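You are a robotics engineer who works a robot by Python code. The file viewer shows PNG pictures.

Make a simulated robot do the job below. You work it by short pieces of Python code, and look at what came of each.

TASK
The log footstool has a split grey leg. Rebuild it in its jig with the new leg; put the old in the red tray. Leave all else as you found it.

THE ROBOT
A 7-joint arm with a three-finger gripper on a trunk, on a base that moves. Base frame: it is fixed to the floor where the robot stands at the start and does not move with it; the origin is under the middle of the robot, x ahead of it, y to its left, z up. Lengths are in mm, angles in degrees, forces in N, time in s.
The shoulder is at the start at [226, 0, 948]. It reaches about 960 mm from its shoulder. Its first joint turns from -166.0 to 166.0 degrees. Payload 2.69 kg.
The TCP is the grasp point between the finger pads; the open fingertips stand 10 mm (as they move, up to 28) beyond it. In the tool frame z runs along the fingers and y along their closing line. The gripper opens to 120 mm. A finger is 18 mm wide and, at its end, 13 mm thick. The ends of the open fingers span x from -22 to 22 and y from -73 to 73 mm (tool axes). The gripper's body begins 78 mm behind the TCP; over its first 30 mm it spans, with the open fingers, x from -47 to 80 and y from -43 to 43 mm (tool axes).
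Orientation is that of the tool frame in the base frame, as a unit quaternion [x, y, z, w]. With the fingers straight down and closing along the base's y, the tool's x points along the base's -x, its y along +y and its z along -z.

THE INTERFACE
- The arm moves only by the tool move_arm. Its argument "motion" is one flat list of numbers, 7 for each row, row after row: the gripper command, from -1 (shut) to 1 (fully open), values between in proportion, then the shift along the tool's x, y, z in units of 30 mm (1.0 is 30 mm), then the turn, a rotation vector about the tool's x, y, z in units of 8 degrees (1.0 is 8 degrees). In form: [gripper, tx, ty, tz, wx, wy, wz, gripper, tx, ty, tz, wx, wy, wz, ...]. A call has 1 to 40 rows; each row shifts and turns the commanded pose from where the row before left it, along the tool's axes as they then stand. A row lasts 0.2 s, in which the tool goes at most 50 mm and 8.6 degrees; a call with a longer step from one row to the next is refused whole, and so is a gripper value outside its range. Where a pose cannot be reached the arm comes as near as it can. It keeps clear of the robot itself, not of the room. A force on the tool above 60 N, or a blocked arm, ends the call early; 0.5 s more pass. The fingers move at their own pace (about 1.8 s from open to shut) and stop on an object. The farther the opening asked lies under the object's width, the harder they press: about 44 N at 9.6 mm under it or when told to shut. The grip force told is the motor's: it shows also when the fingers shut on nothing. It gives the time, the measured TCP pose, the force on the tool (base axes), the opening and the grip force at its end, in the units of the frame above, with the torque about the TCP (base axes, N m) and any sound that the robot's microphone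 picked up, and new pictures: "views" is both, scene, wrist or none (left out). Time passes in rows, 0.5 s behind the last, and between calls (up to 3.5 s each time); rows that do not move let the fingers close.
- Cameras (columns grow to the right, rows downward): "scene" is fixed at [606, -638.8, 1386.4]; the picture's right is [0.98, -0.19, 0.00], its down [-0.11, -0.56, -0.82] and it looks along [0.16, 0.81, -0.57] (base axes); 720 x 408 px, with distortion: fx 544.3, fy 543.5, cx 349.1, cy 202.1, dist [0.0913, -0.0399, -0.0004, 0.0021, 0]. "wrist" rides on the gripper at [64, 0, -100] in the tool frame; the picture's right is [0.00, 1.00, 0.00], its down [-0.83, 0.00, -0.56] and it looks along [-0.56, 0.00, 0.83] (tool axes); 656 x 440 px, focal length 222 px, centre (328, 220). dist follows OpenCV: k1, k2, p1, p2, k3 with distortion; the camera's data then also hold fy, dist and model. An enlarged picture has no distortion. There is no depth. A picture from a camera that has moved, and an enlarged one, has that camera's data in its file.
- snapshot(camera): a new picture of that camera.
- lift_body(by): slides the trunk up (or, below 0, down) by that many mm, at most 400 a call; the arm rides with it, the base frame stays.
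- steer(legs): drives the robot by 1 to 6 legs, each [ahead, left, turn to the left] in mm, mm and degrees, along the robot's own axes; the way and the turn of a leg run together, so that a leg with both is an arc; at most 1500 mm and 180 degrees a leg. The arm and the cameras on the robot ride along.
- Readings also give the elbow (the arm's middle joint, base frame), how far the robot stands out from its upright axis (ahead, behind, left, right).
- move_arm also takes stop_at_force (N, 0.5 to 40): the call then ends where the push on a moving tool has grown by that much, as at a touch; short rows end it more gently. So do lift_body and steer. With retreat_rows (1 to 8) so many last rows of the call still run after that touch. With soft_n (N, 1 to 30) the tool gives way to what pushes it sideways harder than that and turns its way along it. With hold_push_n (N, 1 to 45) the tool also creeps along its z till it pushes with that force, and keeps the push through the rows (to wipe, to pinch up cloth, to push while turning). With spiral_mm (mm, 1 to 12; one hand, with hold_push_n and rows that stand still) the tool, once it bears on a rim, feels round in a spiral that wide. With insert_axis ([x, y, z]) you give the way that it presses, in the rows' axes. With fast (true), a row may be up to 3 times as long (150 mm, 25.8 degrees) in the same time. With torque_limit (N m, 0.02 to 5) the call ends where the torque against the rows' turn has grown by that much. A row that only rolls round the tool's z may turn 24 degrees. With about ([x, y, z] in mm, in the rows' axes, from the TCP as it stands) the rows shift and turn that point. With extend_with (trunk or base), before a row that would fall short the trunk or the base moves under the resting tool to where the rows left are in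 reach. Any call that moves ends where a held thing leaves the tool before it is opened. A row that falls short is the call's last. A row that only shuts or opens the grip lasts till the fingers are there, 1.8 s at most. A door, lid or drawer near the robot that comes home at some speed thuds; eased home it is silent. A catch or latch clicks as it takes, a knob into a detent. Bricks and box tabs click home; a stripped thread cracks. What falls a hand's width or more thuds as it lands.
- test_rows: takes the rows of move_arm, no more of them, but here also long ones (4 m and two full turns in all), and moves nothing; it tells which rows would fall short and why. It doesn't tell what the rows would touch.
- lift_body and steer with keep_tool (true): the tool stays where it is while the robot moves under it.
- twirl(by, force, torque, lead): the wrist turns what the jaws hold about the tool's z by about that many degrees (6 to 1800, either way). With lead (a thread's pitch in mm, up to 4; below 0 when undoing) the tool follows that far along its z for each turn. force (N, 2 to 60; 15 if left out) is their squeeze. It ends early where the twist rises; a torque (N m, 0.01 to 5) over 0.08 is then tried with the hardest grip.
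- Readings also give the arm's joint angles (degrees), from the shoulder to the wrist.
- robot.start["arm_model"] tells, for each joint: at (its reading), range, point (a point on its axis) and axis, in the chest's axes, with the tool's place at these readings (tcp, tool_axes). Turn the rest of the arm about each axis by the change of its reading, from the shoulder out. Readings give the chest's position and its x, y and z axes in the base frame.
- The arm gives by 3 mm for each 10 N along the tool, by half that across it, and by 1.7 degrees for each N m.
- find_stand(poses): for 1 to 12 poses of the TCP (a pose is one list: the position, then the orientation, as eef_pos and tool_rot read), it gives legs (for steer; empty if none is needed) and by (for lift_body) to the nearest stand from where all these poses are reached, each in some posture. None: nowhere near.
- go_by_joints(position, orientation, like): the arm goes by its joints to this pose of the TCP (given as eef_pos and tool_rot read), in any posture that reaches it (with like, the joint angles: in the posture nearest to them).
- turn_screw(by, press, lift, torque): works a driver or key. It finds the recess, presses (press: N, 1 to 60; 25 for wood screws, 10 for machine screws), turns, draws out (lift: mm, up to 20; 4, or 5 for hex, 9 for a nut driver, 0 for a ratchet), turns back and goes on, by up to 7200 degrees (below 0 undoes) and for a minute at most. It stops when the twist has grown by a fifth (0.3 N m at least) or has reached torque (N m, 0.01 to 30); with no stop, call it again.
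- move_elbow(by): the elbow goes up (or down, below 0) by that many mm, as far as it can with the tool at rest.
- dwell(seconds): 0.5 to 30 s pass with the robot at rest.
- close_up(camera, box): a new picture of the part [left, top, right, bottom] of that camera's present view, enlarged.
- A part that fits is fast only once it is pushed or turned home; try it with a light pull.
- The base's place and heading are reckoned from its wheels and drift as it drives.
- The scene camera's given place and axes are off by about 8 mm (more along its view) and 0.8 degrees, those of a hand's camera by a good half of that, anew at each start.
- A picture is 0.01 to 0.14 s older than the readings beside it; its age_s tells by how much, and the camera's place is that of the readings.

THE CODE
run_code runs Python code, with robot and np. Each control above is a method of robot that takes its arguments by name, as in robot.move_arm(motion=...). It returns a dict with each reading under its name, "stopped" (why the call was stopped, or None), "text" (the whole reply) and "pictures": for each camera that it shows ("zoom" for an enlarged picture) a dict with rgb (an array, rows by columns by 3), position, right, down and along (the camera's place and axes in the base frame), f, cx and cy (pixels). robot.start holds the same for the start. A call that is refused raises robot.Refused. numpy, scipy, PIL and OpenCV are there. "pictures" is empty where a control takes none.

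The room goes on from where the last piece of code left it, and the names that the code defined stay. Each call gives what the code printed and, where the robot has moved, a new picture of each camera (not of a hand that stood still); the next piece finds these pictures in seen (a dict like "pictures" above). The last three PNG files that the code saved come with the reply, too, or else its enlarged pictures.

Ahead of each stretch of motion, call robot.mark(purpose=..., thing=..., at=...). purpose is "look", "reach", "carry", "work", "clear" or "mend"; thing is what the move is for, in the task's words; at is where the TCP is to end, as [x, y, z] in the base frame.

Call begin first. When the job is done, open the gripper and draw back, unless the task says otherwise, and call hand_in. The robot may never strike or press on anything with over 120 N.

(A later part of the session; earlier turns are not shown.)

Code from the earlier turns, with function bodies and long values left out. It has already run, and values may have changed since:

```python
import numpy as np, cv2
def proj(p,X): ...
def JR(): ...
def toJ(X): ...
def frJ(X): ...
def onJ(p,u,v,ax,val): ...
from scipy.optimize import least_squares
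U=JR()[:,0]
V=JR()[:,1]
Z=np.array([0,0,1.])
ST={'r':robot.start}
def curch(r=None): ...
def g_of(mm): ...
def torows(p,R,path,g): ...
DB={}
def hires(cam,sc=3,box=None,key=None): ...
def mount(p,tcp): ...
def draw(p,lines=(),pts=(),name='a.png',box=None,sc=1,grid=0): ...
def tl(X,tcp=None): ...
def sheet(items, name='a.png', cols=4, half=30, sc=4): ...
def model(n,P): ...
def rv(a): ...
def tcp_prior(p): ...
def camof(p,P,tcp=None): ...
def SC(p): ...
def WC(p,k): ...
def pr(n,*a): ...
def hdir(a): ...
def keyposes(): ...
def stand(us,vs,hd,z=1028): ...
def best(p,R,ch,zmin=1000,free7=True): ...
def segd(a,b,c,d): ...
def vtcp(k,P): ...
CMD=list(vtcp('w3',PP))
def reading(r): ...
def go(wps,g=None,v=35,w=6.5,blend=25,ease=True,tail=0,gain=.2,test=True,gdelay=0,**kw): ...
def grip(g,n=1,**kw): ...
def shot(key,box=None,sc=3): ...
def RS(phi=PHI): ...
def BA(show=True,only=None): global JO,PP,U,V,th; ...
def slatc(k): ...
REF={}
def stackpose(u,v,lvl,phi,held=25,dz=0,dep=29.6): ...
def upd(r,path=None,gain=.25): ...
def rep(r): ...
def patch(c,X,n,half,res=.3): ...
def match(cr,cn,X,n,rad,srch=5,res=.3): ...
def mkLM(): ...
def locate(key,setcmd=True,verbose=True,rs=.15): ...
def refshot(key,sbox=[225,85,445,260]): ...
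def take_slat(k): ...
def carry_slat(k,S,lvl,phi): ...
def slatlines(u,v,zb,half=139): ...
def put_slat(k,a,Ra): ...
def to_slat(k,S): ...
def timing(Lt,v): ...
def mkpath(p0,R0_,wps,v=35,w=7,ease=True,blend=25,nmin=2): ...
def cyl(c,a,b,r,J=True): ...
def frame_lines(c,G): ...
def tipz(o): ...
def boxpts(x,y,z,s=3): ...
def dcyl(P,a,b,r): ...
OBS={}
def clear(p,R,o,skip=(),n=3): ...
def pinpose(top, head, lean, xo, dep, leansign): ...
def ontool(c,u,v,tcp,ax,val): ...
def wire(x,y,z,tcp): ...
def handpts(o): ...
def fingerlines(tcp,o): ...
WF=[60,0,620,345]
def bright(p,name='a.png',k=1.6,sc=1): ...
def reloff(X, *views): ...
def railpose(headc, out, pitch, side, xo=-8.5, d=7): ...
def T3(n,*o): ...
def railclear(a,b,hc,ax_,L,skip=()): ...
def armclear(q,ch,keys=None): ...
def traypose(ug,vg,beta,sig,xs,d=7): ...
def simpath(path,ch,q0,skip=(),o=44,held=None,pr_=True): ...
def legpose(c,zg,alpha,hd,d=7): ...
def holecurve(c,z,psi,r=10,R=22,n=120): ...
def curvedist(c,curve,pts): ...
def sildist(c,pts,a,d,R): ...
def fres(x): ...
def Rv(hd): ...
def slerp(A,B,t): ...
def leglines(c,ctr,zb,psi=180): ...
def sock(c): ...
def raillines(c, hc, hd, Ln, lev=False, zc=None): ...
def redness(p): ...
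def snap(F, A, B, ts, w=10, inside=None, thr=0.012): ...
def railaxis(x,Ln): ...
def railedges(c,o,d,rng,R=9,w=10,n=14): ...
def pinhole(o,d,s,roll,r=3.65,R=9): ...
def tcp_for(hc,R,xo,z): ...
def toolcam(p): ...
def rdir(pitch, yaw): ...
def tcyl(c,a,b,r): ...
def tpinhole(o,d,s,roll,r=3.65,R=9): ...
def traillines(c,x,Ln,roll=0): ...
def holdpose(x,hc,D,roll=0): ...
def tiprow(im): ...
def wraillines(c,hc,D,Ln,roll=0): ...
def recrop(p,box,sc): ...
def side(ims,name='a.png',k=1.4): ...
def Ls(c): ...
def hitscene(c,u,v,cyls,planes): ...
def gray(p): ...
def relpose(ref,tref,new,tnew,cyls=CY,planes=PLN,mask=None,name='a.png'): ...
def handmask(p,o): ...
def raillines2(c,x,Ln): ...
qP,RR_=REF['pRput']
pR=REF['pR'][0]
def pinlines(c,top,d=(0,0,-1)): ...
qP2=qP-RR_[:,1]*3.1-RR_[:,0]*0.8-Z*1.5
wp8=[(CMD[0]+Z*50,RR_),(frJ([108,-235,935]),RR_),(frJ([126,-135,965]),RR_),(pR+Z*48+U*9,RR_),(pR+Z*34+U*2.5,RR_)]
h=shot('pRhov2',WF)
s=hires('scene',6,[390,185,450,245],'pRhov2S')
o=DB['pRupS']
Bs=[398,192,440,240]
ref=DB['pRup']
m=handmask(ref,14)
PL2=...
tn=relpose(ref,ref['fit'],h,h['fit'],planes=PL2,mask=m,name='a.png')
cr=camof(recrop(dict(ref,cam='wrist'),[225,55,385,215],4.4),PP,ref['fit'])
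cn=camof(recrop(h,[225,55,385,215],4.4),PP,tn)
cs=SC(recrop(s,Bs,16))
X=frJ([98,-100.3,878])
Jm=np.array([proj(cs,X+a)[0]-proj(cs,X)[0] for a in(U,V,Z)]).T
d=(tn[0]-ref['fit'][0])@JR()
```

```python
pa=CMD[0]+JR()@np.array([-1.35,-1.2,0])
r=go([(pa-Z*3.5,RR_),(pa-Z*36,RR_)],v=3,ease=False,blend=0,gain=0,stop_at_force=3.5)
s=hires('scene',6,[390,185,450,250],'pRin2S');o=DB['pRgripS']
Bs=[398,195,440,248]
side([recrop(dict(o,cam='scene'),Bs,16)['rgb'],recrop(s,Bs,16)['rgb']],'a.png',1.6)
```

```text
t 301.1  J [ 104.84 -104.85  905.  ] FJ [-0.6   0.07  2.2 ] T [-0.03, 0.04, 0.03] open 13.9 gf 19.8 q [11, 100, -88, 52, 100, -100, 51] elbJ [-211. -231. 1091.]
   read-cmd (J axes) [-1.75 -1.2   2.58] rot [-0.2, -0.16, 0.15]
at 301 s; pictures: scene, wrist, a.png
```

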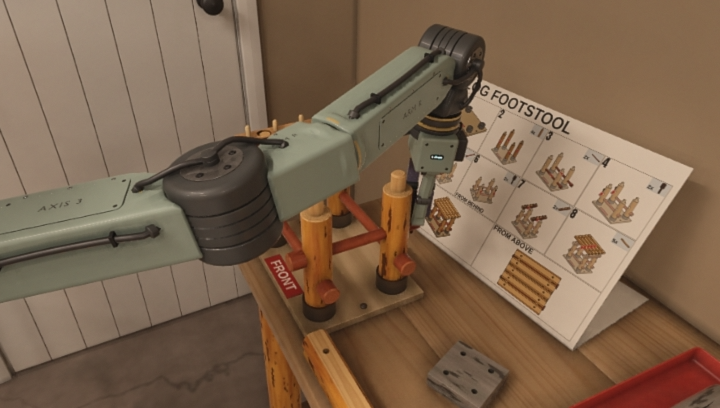

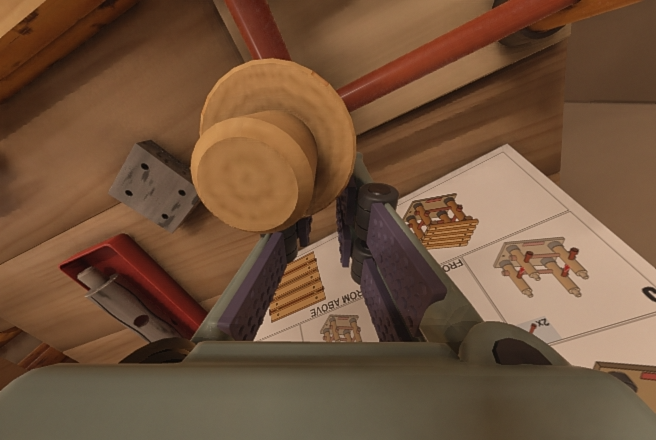

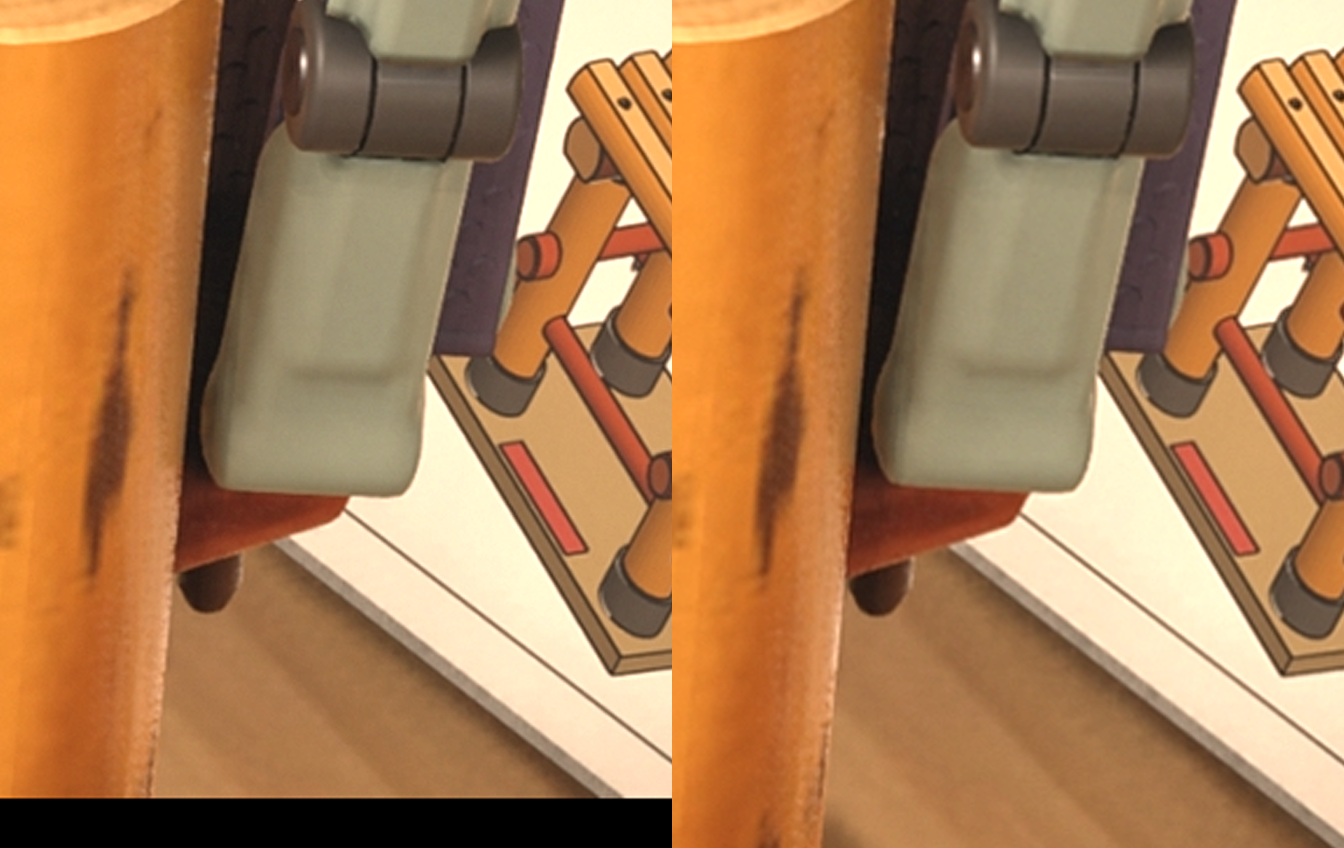

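```python
OBS['pinRR']=([98,-101,853],[98,-101,895],7)
bP,RbP=REF['bput'];pc=CMD[0].copy()
wp9=[(pc+Z*25+U*7,RR_),(pc+Z*58+U*22-V*25,RR_),(frJ([90,-260,975]),slerp(RR_,RbP,.25)),(bP+Z*110+U*15+V*30,RbP),(bP+Z*42,RbP)]
path=mkpath(CMD[0],CMD[1],wp9,v=42,w=6.8,blend=20)
q=simpath(path,curch(),ST['r']['joint angles'],o=22)
for k in['bpre','bgrip','bup','bdown','bput']:
    p=DB[k];print(k,p['rgb'].shape,round(p['f']),toJ(p['prior'][0]),toJ(p['cmd'][0]),toJ(p['fit'][0]) if 'fit' in p else None,p['opening'])
Bb=[200,0,460,345]
side([recrop(dict(DB[k],cam='wrist'),Bb,1.6)['rgb'] for k in['bgrip','bup','bdown','bput']],'a.png',1.3)
p=DB['bupS'];print(p['rgb'].shape,p['f']);bright(p,'b.png',1.3)
```

```text
[110, -104, 914] [9, 102, -91, 48, 103, -100, 49] 3 (1.4, 'finger', 'pinRR') (49, 'fl', 'tenBR')
[118, -112, 938] [6, 105, -97, 41, 109, -101, 44] 7 (13.7, 'finger', 'legBR') (74, 'fl', 'tenBR')
[125, -139, 961] [4, 108, -104, 32, 114, -102, 38] 9 (23.4, 'finger', 'legBR') (102, 'fl', 'tenBR')
[114, -177, 966] [9, 111, -109, 37, 120, -100, 41] 6 (37.1, 'finger', 'legBR') (116, 'fl', 'tenBR')
[103, -216, 970] [15, 112, -107, 41, 120, -99, 45] 5 (65.8, 'finger', 'legBR') (138, 'fl', 'tenBR')
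[91, -254, 974] [20, 111, -103, 43, 116, -100, 48] 5 (100.5, 'finger', 'legBR') (164, 'fl', 'tenBR')
[74, -291, 972] [26, 111, -101, 48, 115, -99, 52] 6 (135.1, 'finger', 'legBR') (188, 'fl', 'tenBR')
[56, -326, 968] [31, 111, -99, 52, 114, -98, 56] 6 (167.9, 'body', 'tenBR') (216, 'fl', 'tenBR')
[37, -362, 964] [36, 112, -100, 55, 115, -96, 60] 5 (160.8, 'finger', 'stRb') (246, 'fl', 'tenBR')
[18, -398, 960] [41, 111, -99, 57, 114, -96, 63] 4 (128.3, 'finger', 'stRb') (236, 'fl', 'stRb')
[0, -434, 956] [44, 112, -101, 57, 115, -95, 65] 4 (101.2, 'finger', 'stRb') (218, 'fl', 'stRb')
[-19, -470, 952] [48, 111, -100, 57, 114, -94, 67] 3 (83.5, 'finger', 'stRb') (206, 'fl', 'stRb')
[-37, -505, 948] [50, 111, -102, 55, 115, -93, 68] 2 (73.6, 'finger', 'stRb') (198, 'fl', 'stRb')
[-56, -541, 944] [52, 110, -102, 53, 114, -93, 69] 3 (67.3, 'finger', 'stRb') (191, 'fl', 'stRb')
[-70, -569, 927] [54, 108, -103, 51, 112, -92, 70] 2 (49.8, 'finger', 'stRb') (172, 'fl', 'stRb')
[-76, -581, 899] [55, 107, -104, 52, 112, -90, 69] 3 (22.8, 'finger', 'stRb') (145, 'fl', 'stRb')
[-80, -588, 883] [55, 106, -106, 51, 112, -88, 68] 2 (7.0, 'finger', 'stRb') (128, 'fl', 'stRb')
[-82, -591, 876] [55, 105, -106, 51, 112, -87, 67] 1 (0.3, 'finger', 'stRb') (121, 'fl', 'stRb')
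[-82, -592, 874] [55, 105, -106, 51, 112, -87, 67] 0 (-1.6, 'finger', 'stRb') (119, 'fl', 'stRb')
bpre (1035, 1680, 3) 666 [   0.36 -100.56 1030.77] [   1.4   -99.23 1030.  ] [   1.   -100.17 1031.35] 56.0
bgrip (1035, 1680, 3) 666 [  -1.42 -100.36  976.79] [ -0.46 -99.25 977.5 ] [ -0.85 -99.74 974.94] 41.2
bup (1035, 1680, 3) 666 [  -1.64  -99.85 1018.61] [  -0.46  -99.25 1019.5 ] [  -0.81  -99.14 1016.47] 41.2
bdown (1035, 1410, 3) 666 [ -83.89 -593.31  840.31] [ -84.03 -592.26  840.  ] None 41.2
bput (690, 940, 3) 444 [ -82.35 -593.11  831.5 ] [ -82.03 -592.26  831.6 ] None 50.1
(525, 660, 3) 1632.8999999999999
at 301 s; pictures: a.png, b.png
```

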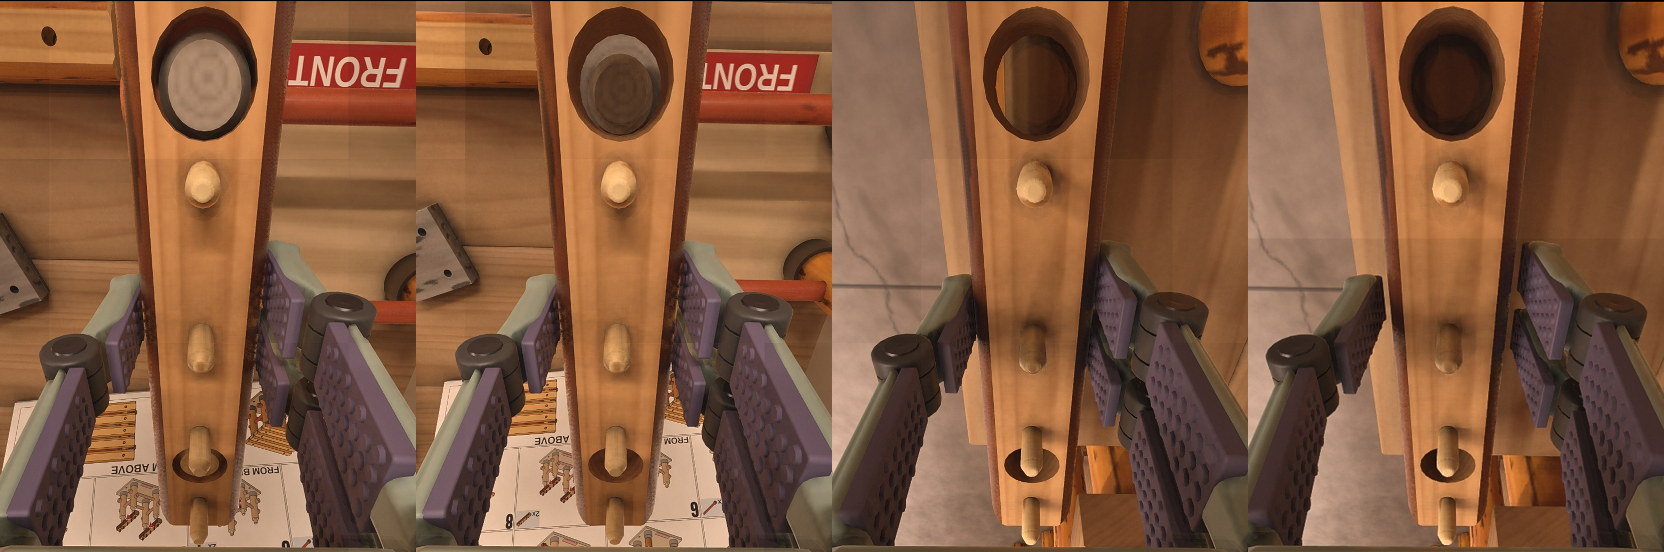

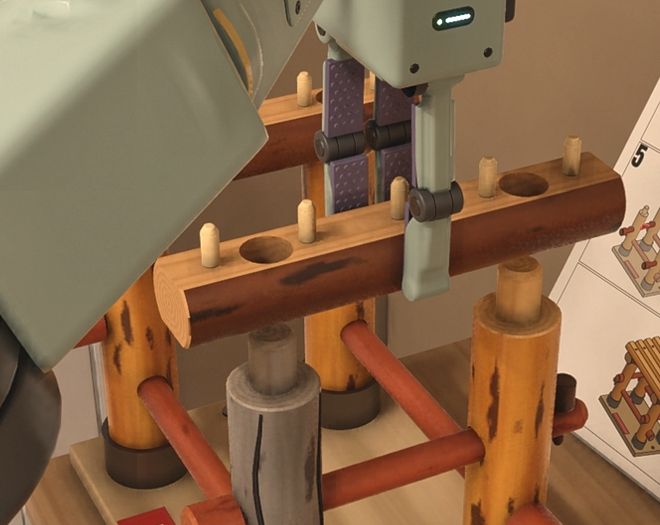

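```python
wp9[0]=(pc+Z*27-hdir(155)*6,RR_)
robot.mark(purpose='clear',thing='rear pin',at=wp9[1][0].tolist())
r=grip(g_of(21.5),1)
robot.mark(purpose='reach',thing='right bearer',at=bP.tolist())
r=go(wp9,g=g_of(56),gdelay=5,v=40,w=6.8,blend=18,gain=0)
```

```text
t 301.7  J [ 103.81 -104.45  902.3 ] FJ [-0.23 -0.45 -0.1 ] T [0.03, 0.02, 0.03] open 21.4 gf 0.0 q [11, 99, -88, 52, 100, -100, 51] elbJ [-216. -234. 1089.]
    ['mean force: [0.26, -0.11, 1.27]']
t 306.2  J [ -82.13 -593.9   872.  ] FJ [0.27 0.23 0.9 ] T [0.05, -0.01, 0.02] open 55.9 gf 0.1 q [56, 98, -92, 50, 98, -94, 68] elbJ [-402. -431. 1082.]
   read-cmd (J axes) [-0.1  -1.64 -1.6 ] rot [0.02, 0.41, -0.01]
at 306 s; pictures: scene, wrist
```

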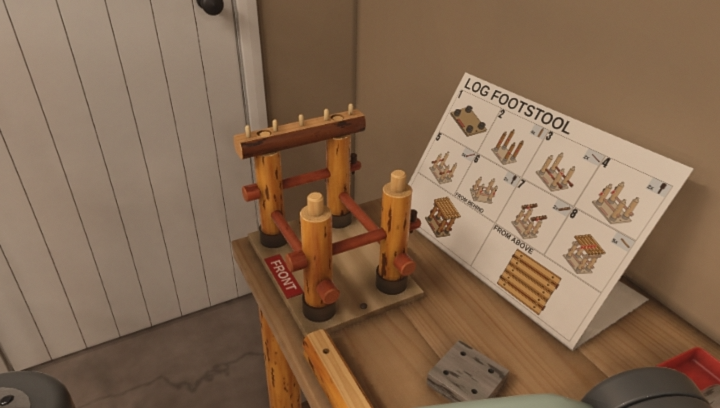

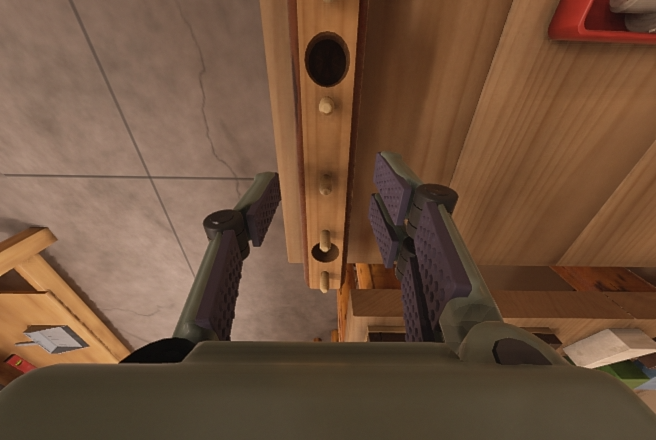

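```python
z=shot('bpre2',[270,0,390,320],3.5);ct=toolcam(z)
def bearerlines(c,o,R):
    # o: centre of the bearer's top face; R: columns along, across, up
    t=np.linspace(0,2*np.pi,40)[:,None];L=[]
    for s_ in(-66.3,66.3):L.append(o+R[:,0]*s_+12*(np.cos(t)*R[:,0]+np.sin(t)*R[:,1]))
    for k in range(-2,3):
        L.append(o+R[:,0]*k*45.9+R[:,2]*19+2.3*(np.cos(t)*R[:,0]+np.sin(t)*R[:,1]));L.append(o+R[:,0]*k*45.9+4*(np.cos(t)*R[:,0]+np.sin(t)*R[:,1]))
    return L
RT=np.array([[1,0,0],[0,-1,0],[0,0,-1.]]).T
g=recrop(DB['bgrip'],[270,0,390,320],3.5);cg=toolcam(g)
a=draw(cg,bearerlines(cg,np.array([-1,0,1.]),RT),name=None);b=draw(ct,bearerlines(ct,np.array([-1,0,43.]),RT),name=None)
side([a,b],'a.png',1.3)
s=hires('scene',6,[225,95,440,325],'frame2S');cs=SC(s)
L=[]
for ctr in([-66.3,-100.3],[66.3,-100.3]): L+=cyl(cs,[*ctr,781],[*ctr,944],22)[1:]+cyl(cs,[*ctr,944],[*ctr,969.5],11)[1:]
draw(cs,L,name='b.png',sc=1)
```

```text
at 306 s; pictures: a.png, b.png
```

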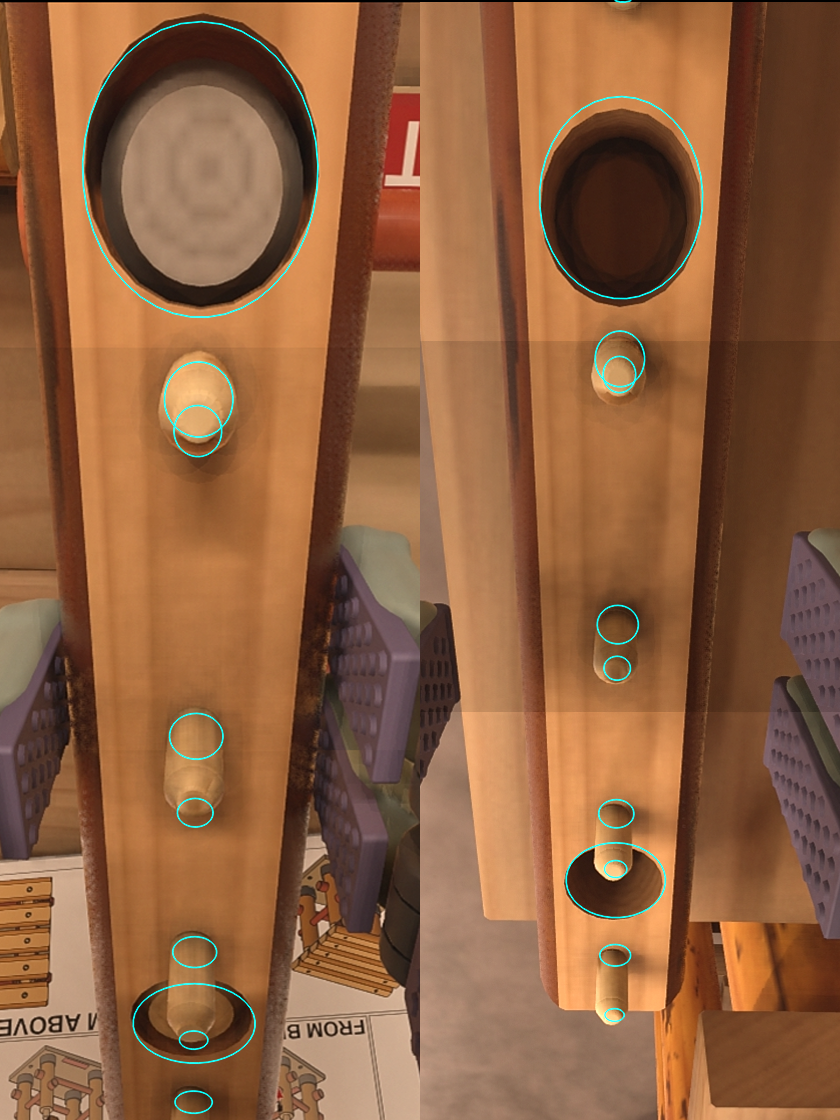

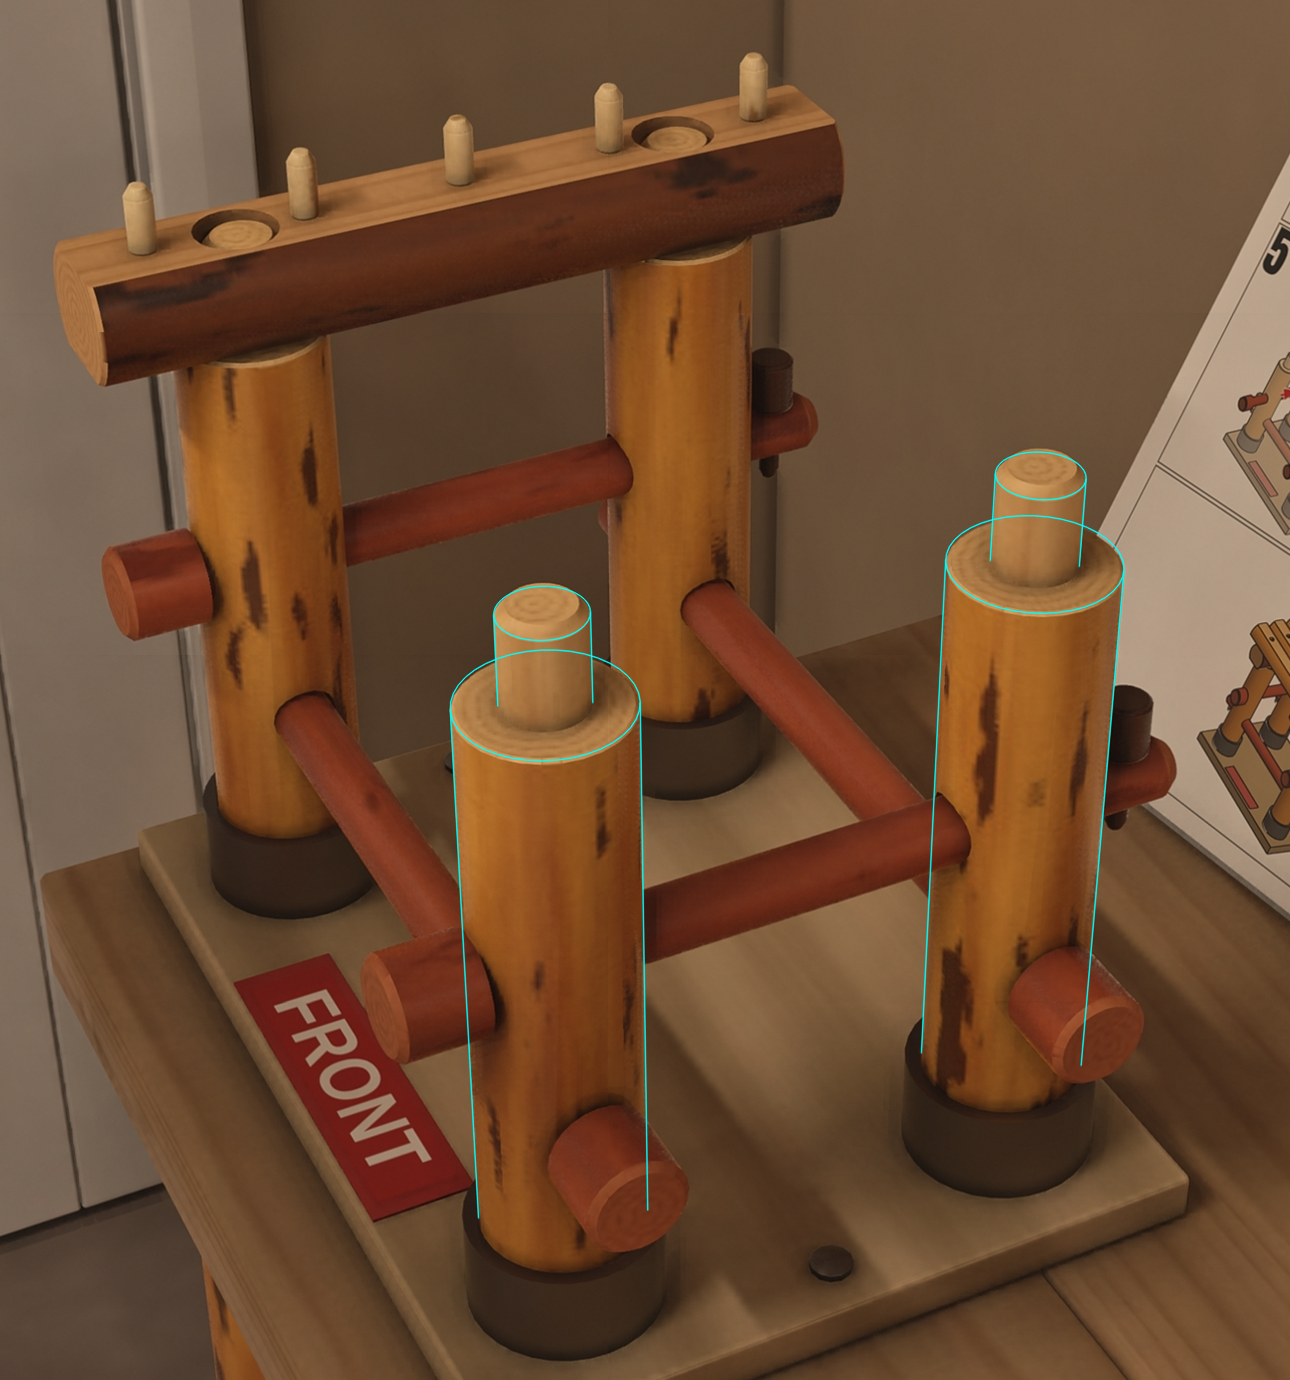

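```python
def fitplane(c,obs,x0,free=range(6),pri=None):
    # obs: list of (local point, pixel); x: origin(3), rotvec deg(3) on top of RT
    free=list(free)
    def full(y): x=np.array(x0,float);x[free]=y;return x
    def f(y):
        x=full(y);R=rv(x[3:])@RT;e=np.concatenate([proj(c,x[:3]+R@np.array(a,float))[0]-np.array(b) for a,b in obs])
        return np.r_[e,(x-np.array(x0))/pri] if pri is not None else e
    s=least_squares(f,np.array(x0,float)[free]);return full(s.x),np.round(s.fun,1)
obs=[((66.3,0,0),(200.5,208)),((-66.3,0,0),(194.5,880)),((0,0,19),(196,671)),((45.9,0,19),(199,380)),((-91.8,0,19),(193.5,1017))]
print(fitplane(ct,obs,[-1,0,43,0,0,0],[0,1,2,5]))
obs=[((66.3,0,0),(200.5,160)),((-66.3,0,0),(193,1020)),((0,0,19),(193,803)),((45.9,0,19),(198,414))]
print(fitplane(cg,obs,[-1,0,1,0,0,0],[0,1,2,5]))
bP2=bP-RbP[:,0]*1.3+Z*0.5
r=go([(bP2,RbP)],g=g_of(52),v=14,gain=0)
r=grip(g_of(33),1);r=grip(g_of(33),1)
z=shot('bgrip2',[270,0,390,320],3.5);side([g['rgb'],z['rgb']],'a.png',1.3)
```

```text
(array([-1.65, -0.08, 43.22,  0.  ,  0.  ,  0.07]), array([ 0.1,  0.6,  0.1,  2.4,  0.3, -0.3, -0.2, -0.9, -0.2, -1.4]))
(array([ 0.65, -0.1 ,  0.73,  0.  ,  0.  ,  0.14]), array([ 0. ,  0.7, -0.6,  0.3,  1. ,  0.3, -0.5, -1.1]))
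t 307.9  J [ -82.8  -594.44  832.6 ] FJ [-1.    0.49 -0.1 ] T [0.04, 0.0, 0.01] open 51.8 gf 0.0 q [57, 95, -92, 52, 96, -92, 69] elbJ [-407. -435. 1055.]
   read-cmd (J axes) [-0.77 -0.88  0.5 ] rot [0.02, 0.41, -0.01]
t 309.2  J [ -82.58 -594.39  832.6 ] FJ [-0.18 -0.26  0.5 ] T [-0.02, -0.03, 0.01] open 40.6 gf 26.3 q [57, 95, -92, 52, 96, -91, 69] elbJ [-407. -435. 1055.]
    ['mean force: [0.05, 0.14, 0.29]']
t 309.5  J [ -82.58 -594.39  832.6 ] FJ [-0.36  0.21  0.5 ] T [0.0, 0.03, -0.02] open 40.6 gf 26.1 q [57, 95, -92, 52, 96, -91, 69] elbJ [-407. -435. 1055.]
    ['mean force: [0.05, 0.18, 0.07]']
at 310 s; pictures: scene, wrist, a.png
```

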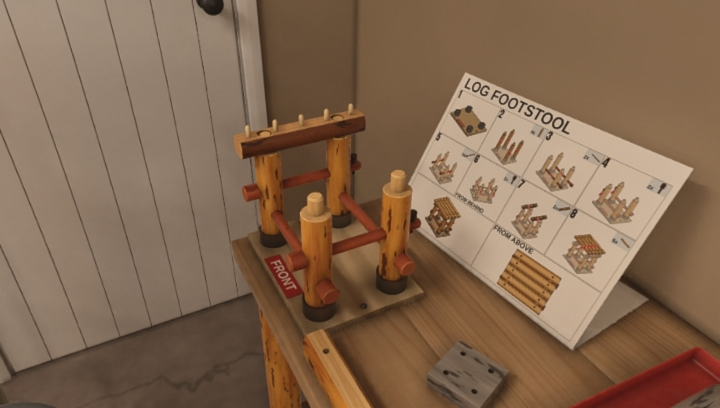

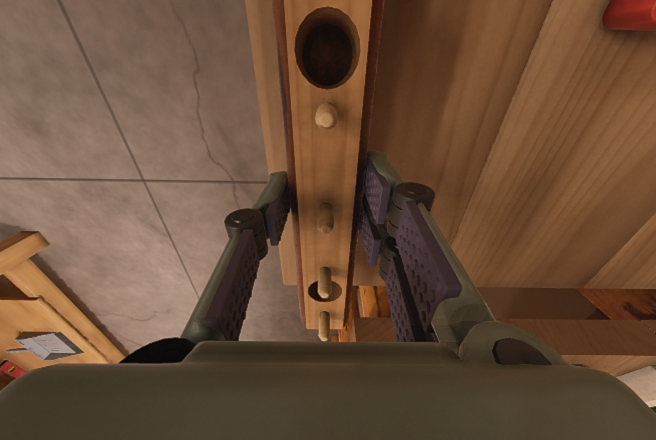

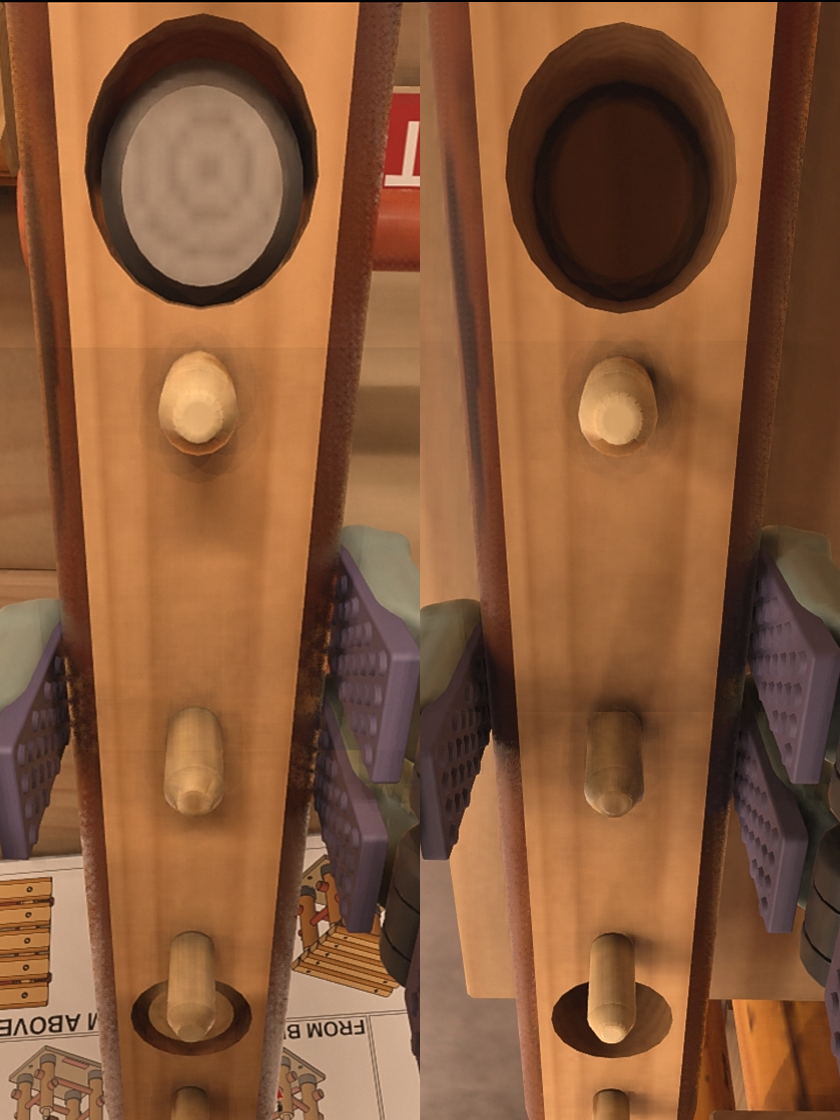

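```python
Rb2=Rv(180);bH=frJ([-0.3,-100.3,1009])
wp10=[(bP2+Z*50,RbP),(frJ([-62,-480,990]),Rv(108)),(frJ([-15,-230,1040]),Rv(170)),(bH+Z*28-V*12,Rb2),(bH,Rb2)]
OBS.pop('stRb')
path=mkpath(CMD[0],CMD[1],wp10,v=36,w=6.5,blend=22)
held=(np.array([[x_,0,16.3] for x_ in np.linspace(-100,100,21)]),20)
q=simpath(path,curch(),ST['r']['joint angles'],o=41,held=held)
robot.mark(purpose='carry',thing='right bearer',at=(bH-Z*33.5).tolist())
```

```text
[-82, -594, 842] [57, 96, -91, 52, 95, -92, 69] 1 (16.6, 'finger', 'stR') (135, 'fl', 'stR') (3, 'stR') 68
[-82, -593, 866] [56, 97, -90, 51, 96, -94, 69] 2 (38.6, 'finger', 'stR') (159, 'fl', 'stR') (27, 'stR') 92
[-80, -580, 895] [56, 99, -88, 53, 96, -97, 69] 3 (65.8, 'finger', 'stR') (187, 'fl', 'stR') (55, 'stR') 120
[-75, -556, 918] [57, 101, -87, 57, 98, -98, 69] 4 (88.4, 'finger', 'stR') (211, 'fl', 'stR') (79, 'stR') 144
[-71, -531, 942] [57, 103, -87, 60, 100, -100, 69] 3 (111.5, 'finger', 'stR') (234, 'fl', 'stR') (102, 'stR') 167
[-67, -506, 965] [57, 106, -86, 63, 103, -101, 68] 2 (134.8, 'finger', 'stR') (258, 'fl', 'stR') (126, 'stR') 190
[-62, -481, 986] [56, 108, -86, 65, 105, -101, 67] 2 (155.8, 'finger', 'stR') (279, 'fl', 'stR') (147, 'stR') 211
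[-58, -457, 995] [56, 110, -86, 67, 107, -101, 64] 3 (164.4, 'finger', 'stR') (288, 'fl', 'stR') (157, 'stR') 220
[-53, -432, 1000] [55, 110, -84, 70, 107, -102, 62] 3 (169.4, 'finger', 'stR') (294, 'fl', 'stR') (164, 'stR') 225
[-48, -407, 1005] [54, 109, -82, 72, 107, -103, 60] 2 (176.0, 'finger', 'stR') (300, 'fl', 'tenFR') (173, 'stR') 230
[-44, -382, 1010] [53, 111, -83, 74, 109, -102, 56] 3 (185.5, 'finger', 'stR') (282, 'fl', 'tenFR') (177, 'legFR') 235
[-39, -357, 1015] [51, 111, -81, 76, 109, -103, 54] 3 (197.7, 'finger', 'stR') (264, 'fl', 'tenFR') (162, 'legFR') 240
[-34, -332, 1020] [50, 112, -82, 77, 111, -102, 50] 3 (179.1, 'finger', 'legFR') (248, 'fl', 'tenFR') (150, 'legFR') 245
[-29, -307, 1025] [48, 112, -81, 78, 110, -103, 47] 3 (157.4, 'finger', 'legFR') (234, 'fl', 'tenFR') (138, 'legFR') 250
[-25, -282, 1030] [46, 112, -80, 79, 110, -104, 44] 3 (137.4, 'finger', 'legFR') (221, 'fl', 'tenFR') (126, 'tenFR') 255
[-20, -257, 1035] [43, 112, -79, 79, 110, -105, 41] 3 (117.8, 'finger', 'tenFR') (210, 'fl', 'tenFR') (114, 'tenFR') 260
[-15, -231, 1039] [41, 114, -80, 79, 112, -104, 38] 3 (97.6, 'finger', 'tenFR') (200, 'fl', 'tenFR') (99, 'tenFR') 264
[-11, -199, 1039] [38, 113, -79, 79, 112, -104, 38] 3 (73.9, 'finger', 'tenFR') (187, 'fl', 'tenFR') (75, 'tenFR') 265
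[-7, -165, 1038] [34, 113, -78, 80, 111, -105, 39] 4 (55.1, 'finger', 'tenFR') (176, 'fl', 'tenFR') (50, 'tenFR') 264
[-3, -131, 1037] [31, 114, -80, 79, 112, -104, 39] 3 (49.4, 'finger', 'tenFR') (169, 'fl', 'tenFR') (32, 'tenFR') 263
[-1, -111, 1029] [29, 113, -80, 80, 111, -103, 40] 2 (44.7, 'finger', 'tenFR') (160, 'fl', 'tenBR') (20, 'tenBR') 254
[0, -104, 1017] [28, 112, -80, 81, 110, -102, 41] 1 (40.3, 'finger', 'tenFR') (149, 'fl', 'tenBR') (9, 'tenBR') 242
[0, -101, 1011] [28, 111, -80, 82, 110, -102, 42] 1 (39.0, 'finger', 'tenFR') (143, 'fl', 'tenBR') (3, 'tenBR') 236
[0, -100, 1009] [28, 111, -80, 82, 110, -102, 42] 0 (38.8, 'finger', 'tenFR') (141, 'fl', 'tenBR') (1, 'tenBR') 234
at 310 s; pictures: none, as the robot has not moved
```

```python
r=go(wp10,v=38,w=6.5,blend=22,gain=0)
```

```text
t 314.5  J [  -1.69 -101.34 1010.8 ] FJ [-0.4   0.43 -2.  ] T [-0.01, 0.03, -0.02] open 40.6 gf 26.2 q [28, 109, -78, 83, 108, -103, 43] elbJ [-279. -312. 1154.]
   read-cmd (J axes) [-1.39 -1.04  1.8 ] rot [0.02, -0.11, -0.04]
at 315 s; pictures: scene, wrist
```

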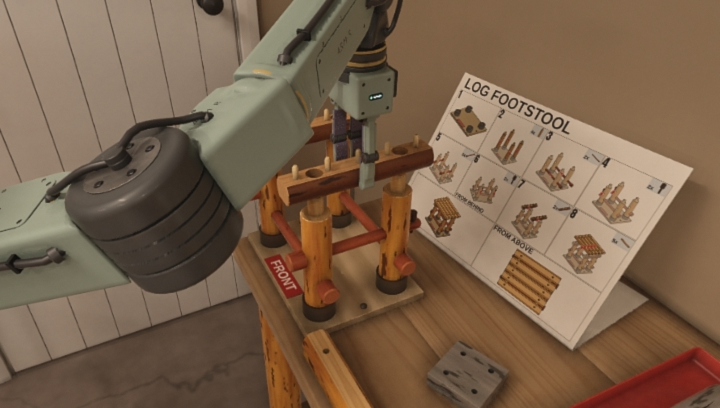

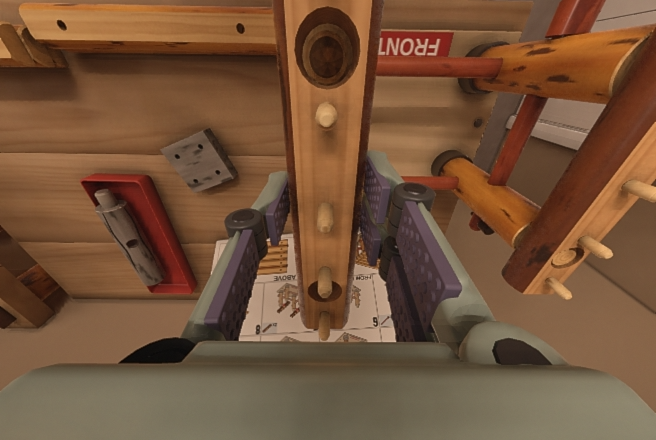

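```python
h=shot('bhov2',WF);f_=locate('bhov2',False)
z=shot('bhov2Z',[270,0,390,320],3.5)
side([recrop(DB['bup'],[270,0,390,320],3.5)['rgb'],z['rgb']],'a.png',1.5)
s=hires('scene',6,[270,130,450,240],'bhov2S');cs=SC(s)
o=frJ([0,-100.3,1007.6]);Rw=np.array([U,V,Z]).T
draw(cs,bearerlines(cs,o,Rw)+cyl(cs,[-66.3,-100.3,944],[-66.3,-100.3,969.5],11)+cyl(cs,[66.3,-100.3,944],[66.3,-100.3,969.5],11),name='b.png',sc=1.3)
```

```text
locate bhov2 J [  -1.25  -99.82 1009.2 ] fit-cmd [-0.95  0.48  0.2 ] rot [-0.1, -0.05, -0.04] sd [0.68, 0.74, 0.56] F0(0.2) F1(0.0) F2(0.3) bA(1.8) bD(2.1)
at 315 s; pictures: a.png, b.png
```

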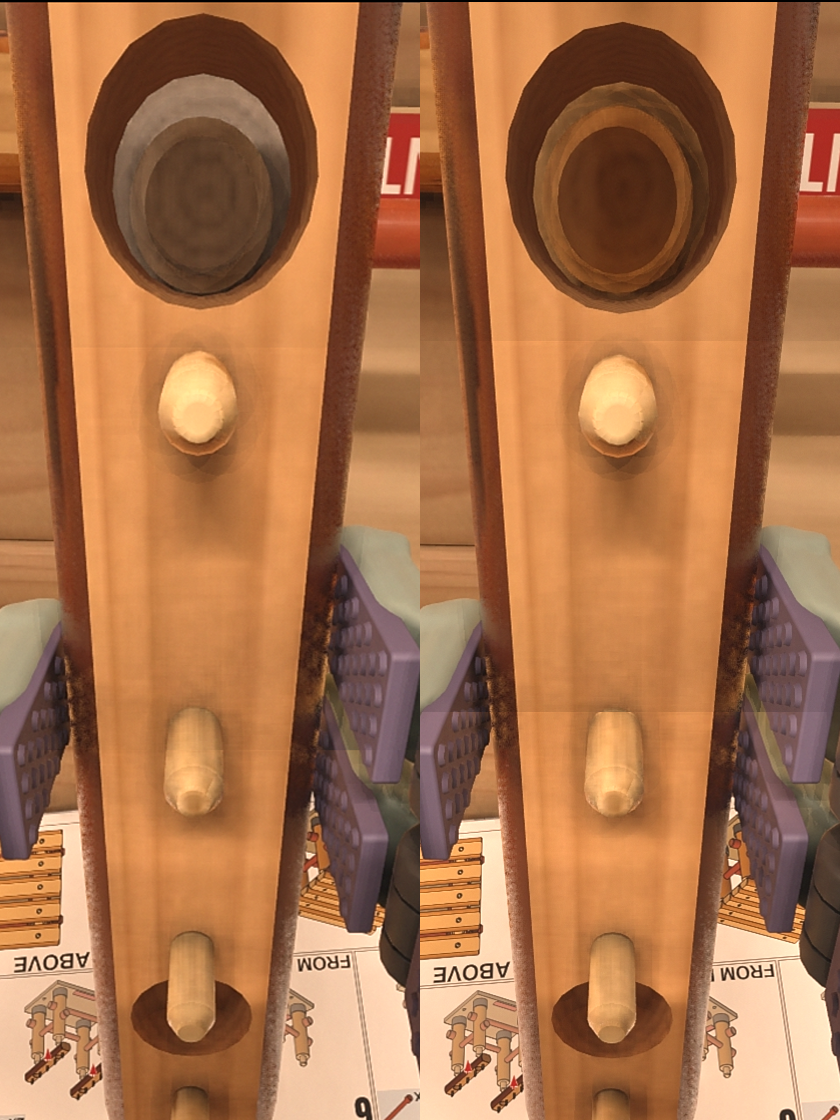

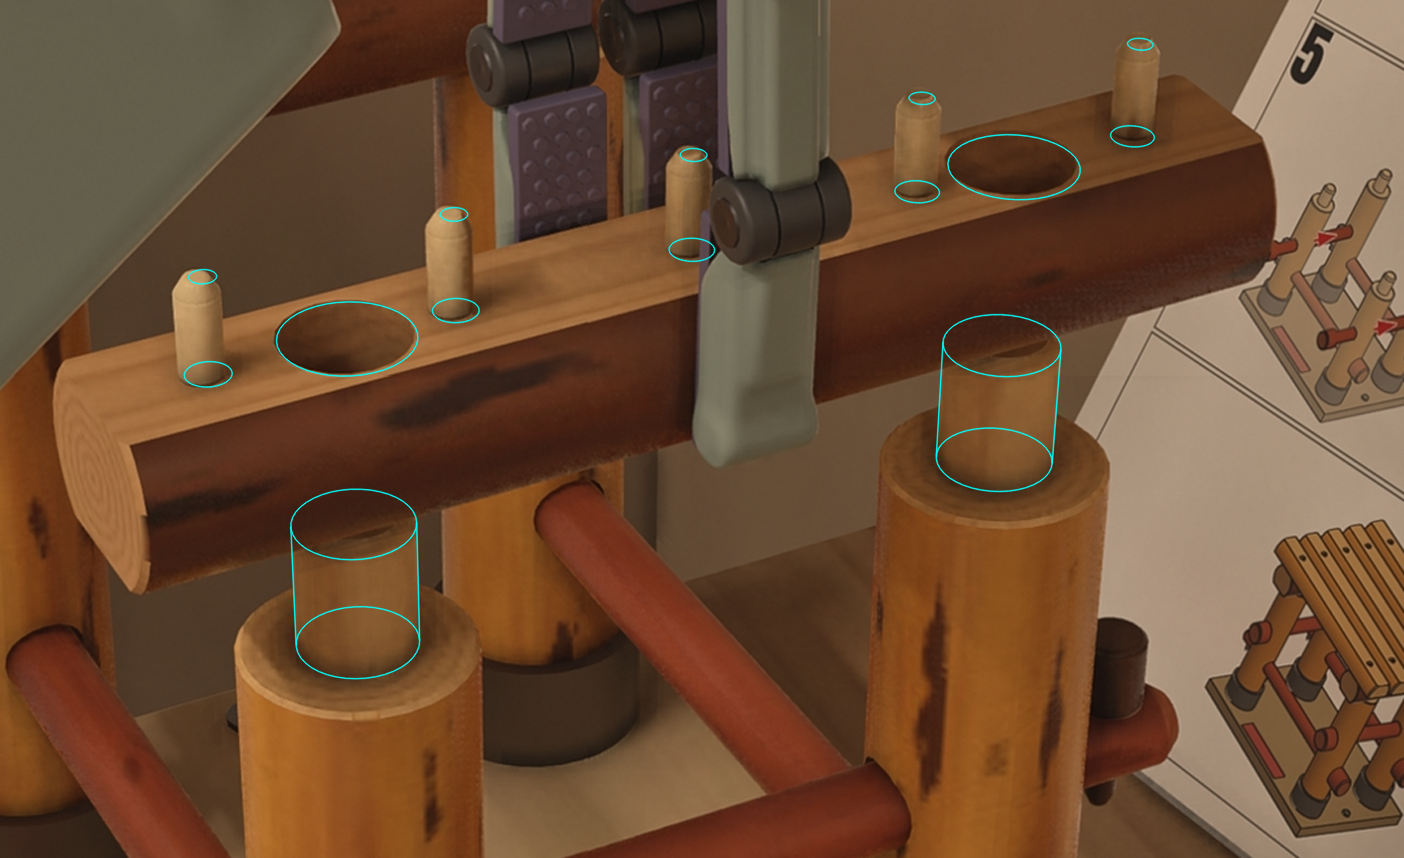

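```python
pa=CMD[0]+JR()@np.array([0.4,-0.7,0])
r=go([(pa-Z*3.5,Rb2),(pa-Z*36.5,Rb2)],v=4,ease=False,blend=0,gain=0,stop_at_force=6)
z=shot('bin2',[270,0,390,320],3.5);side([g['rgb'],z['rgb']],'a.png',1.3)
s=hires('scene',6,[270,140,450,250],'bin2S');cs=SC(s)
draw(cs,bearerlines(cs,frJ([0,-100.3,974]),Rw),name='b.png',sc=1.3)
```

```text
t 317.4 STOP:stopped in row 10: the force on the tool changed by as much  J [  -1.45 -101.93  976.4 ] FJ [-0.6  -0.66  0.  ] T [0.02, -0.12, -0.01] open 40.6 gf 25.9 q [29, 107, -80, 86, 106, -100, 44] elbJ [-281. -319. 1134.]
   read-cmd (J axes) [-1.55 -0.93  0.  ] rot [-0.02, 0.11, 0.08]
at 317 s; pictures: scene, wrist, a.png, b.png
```

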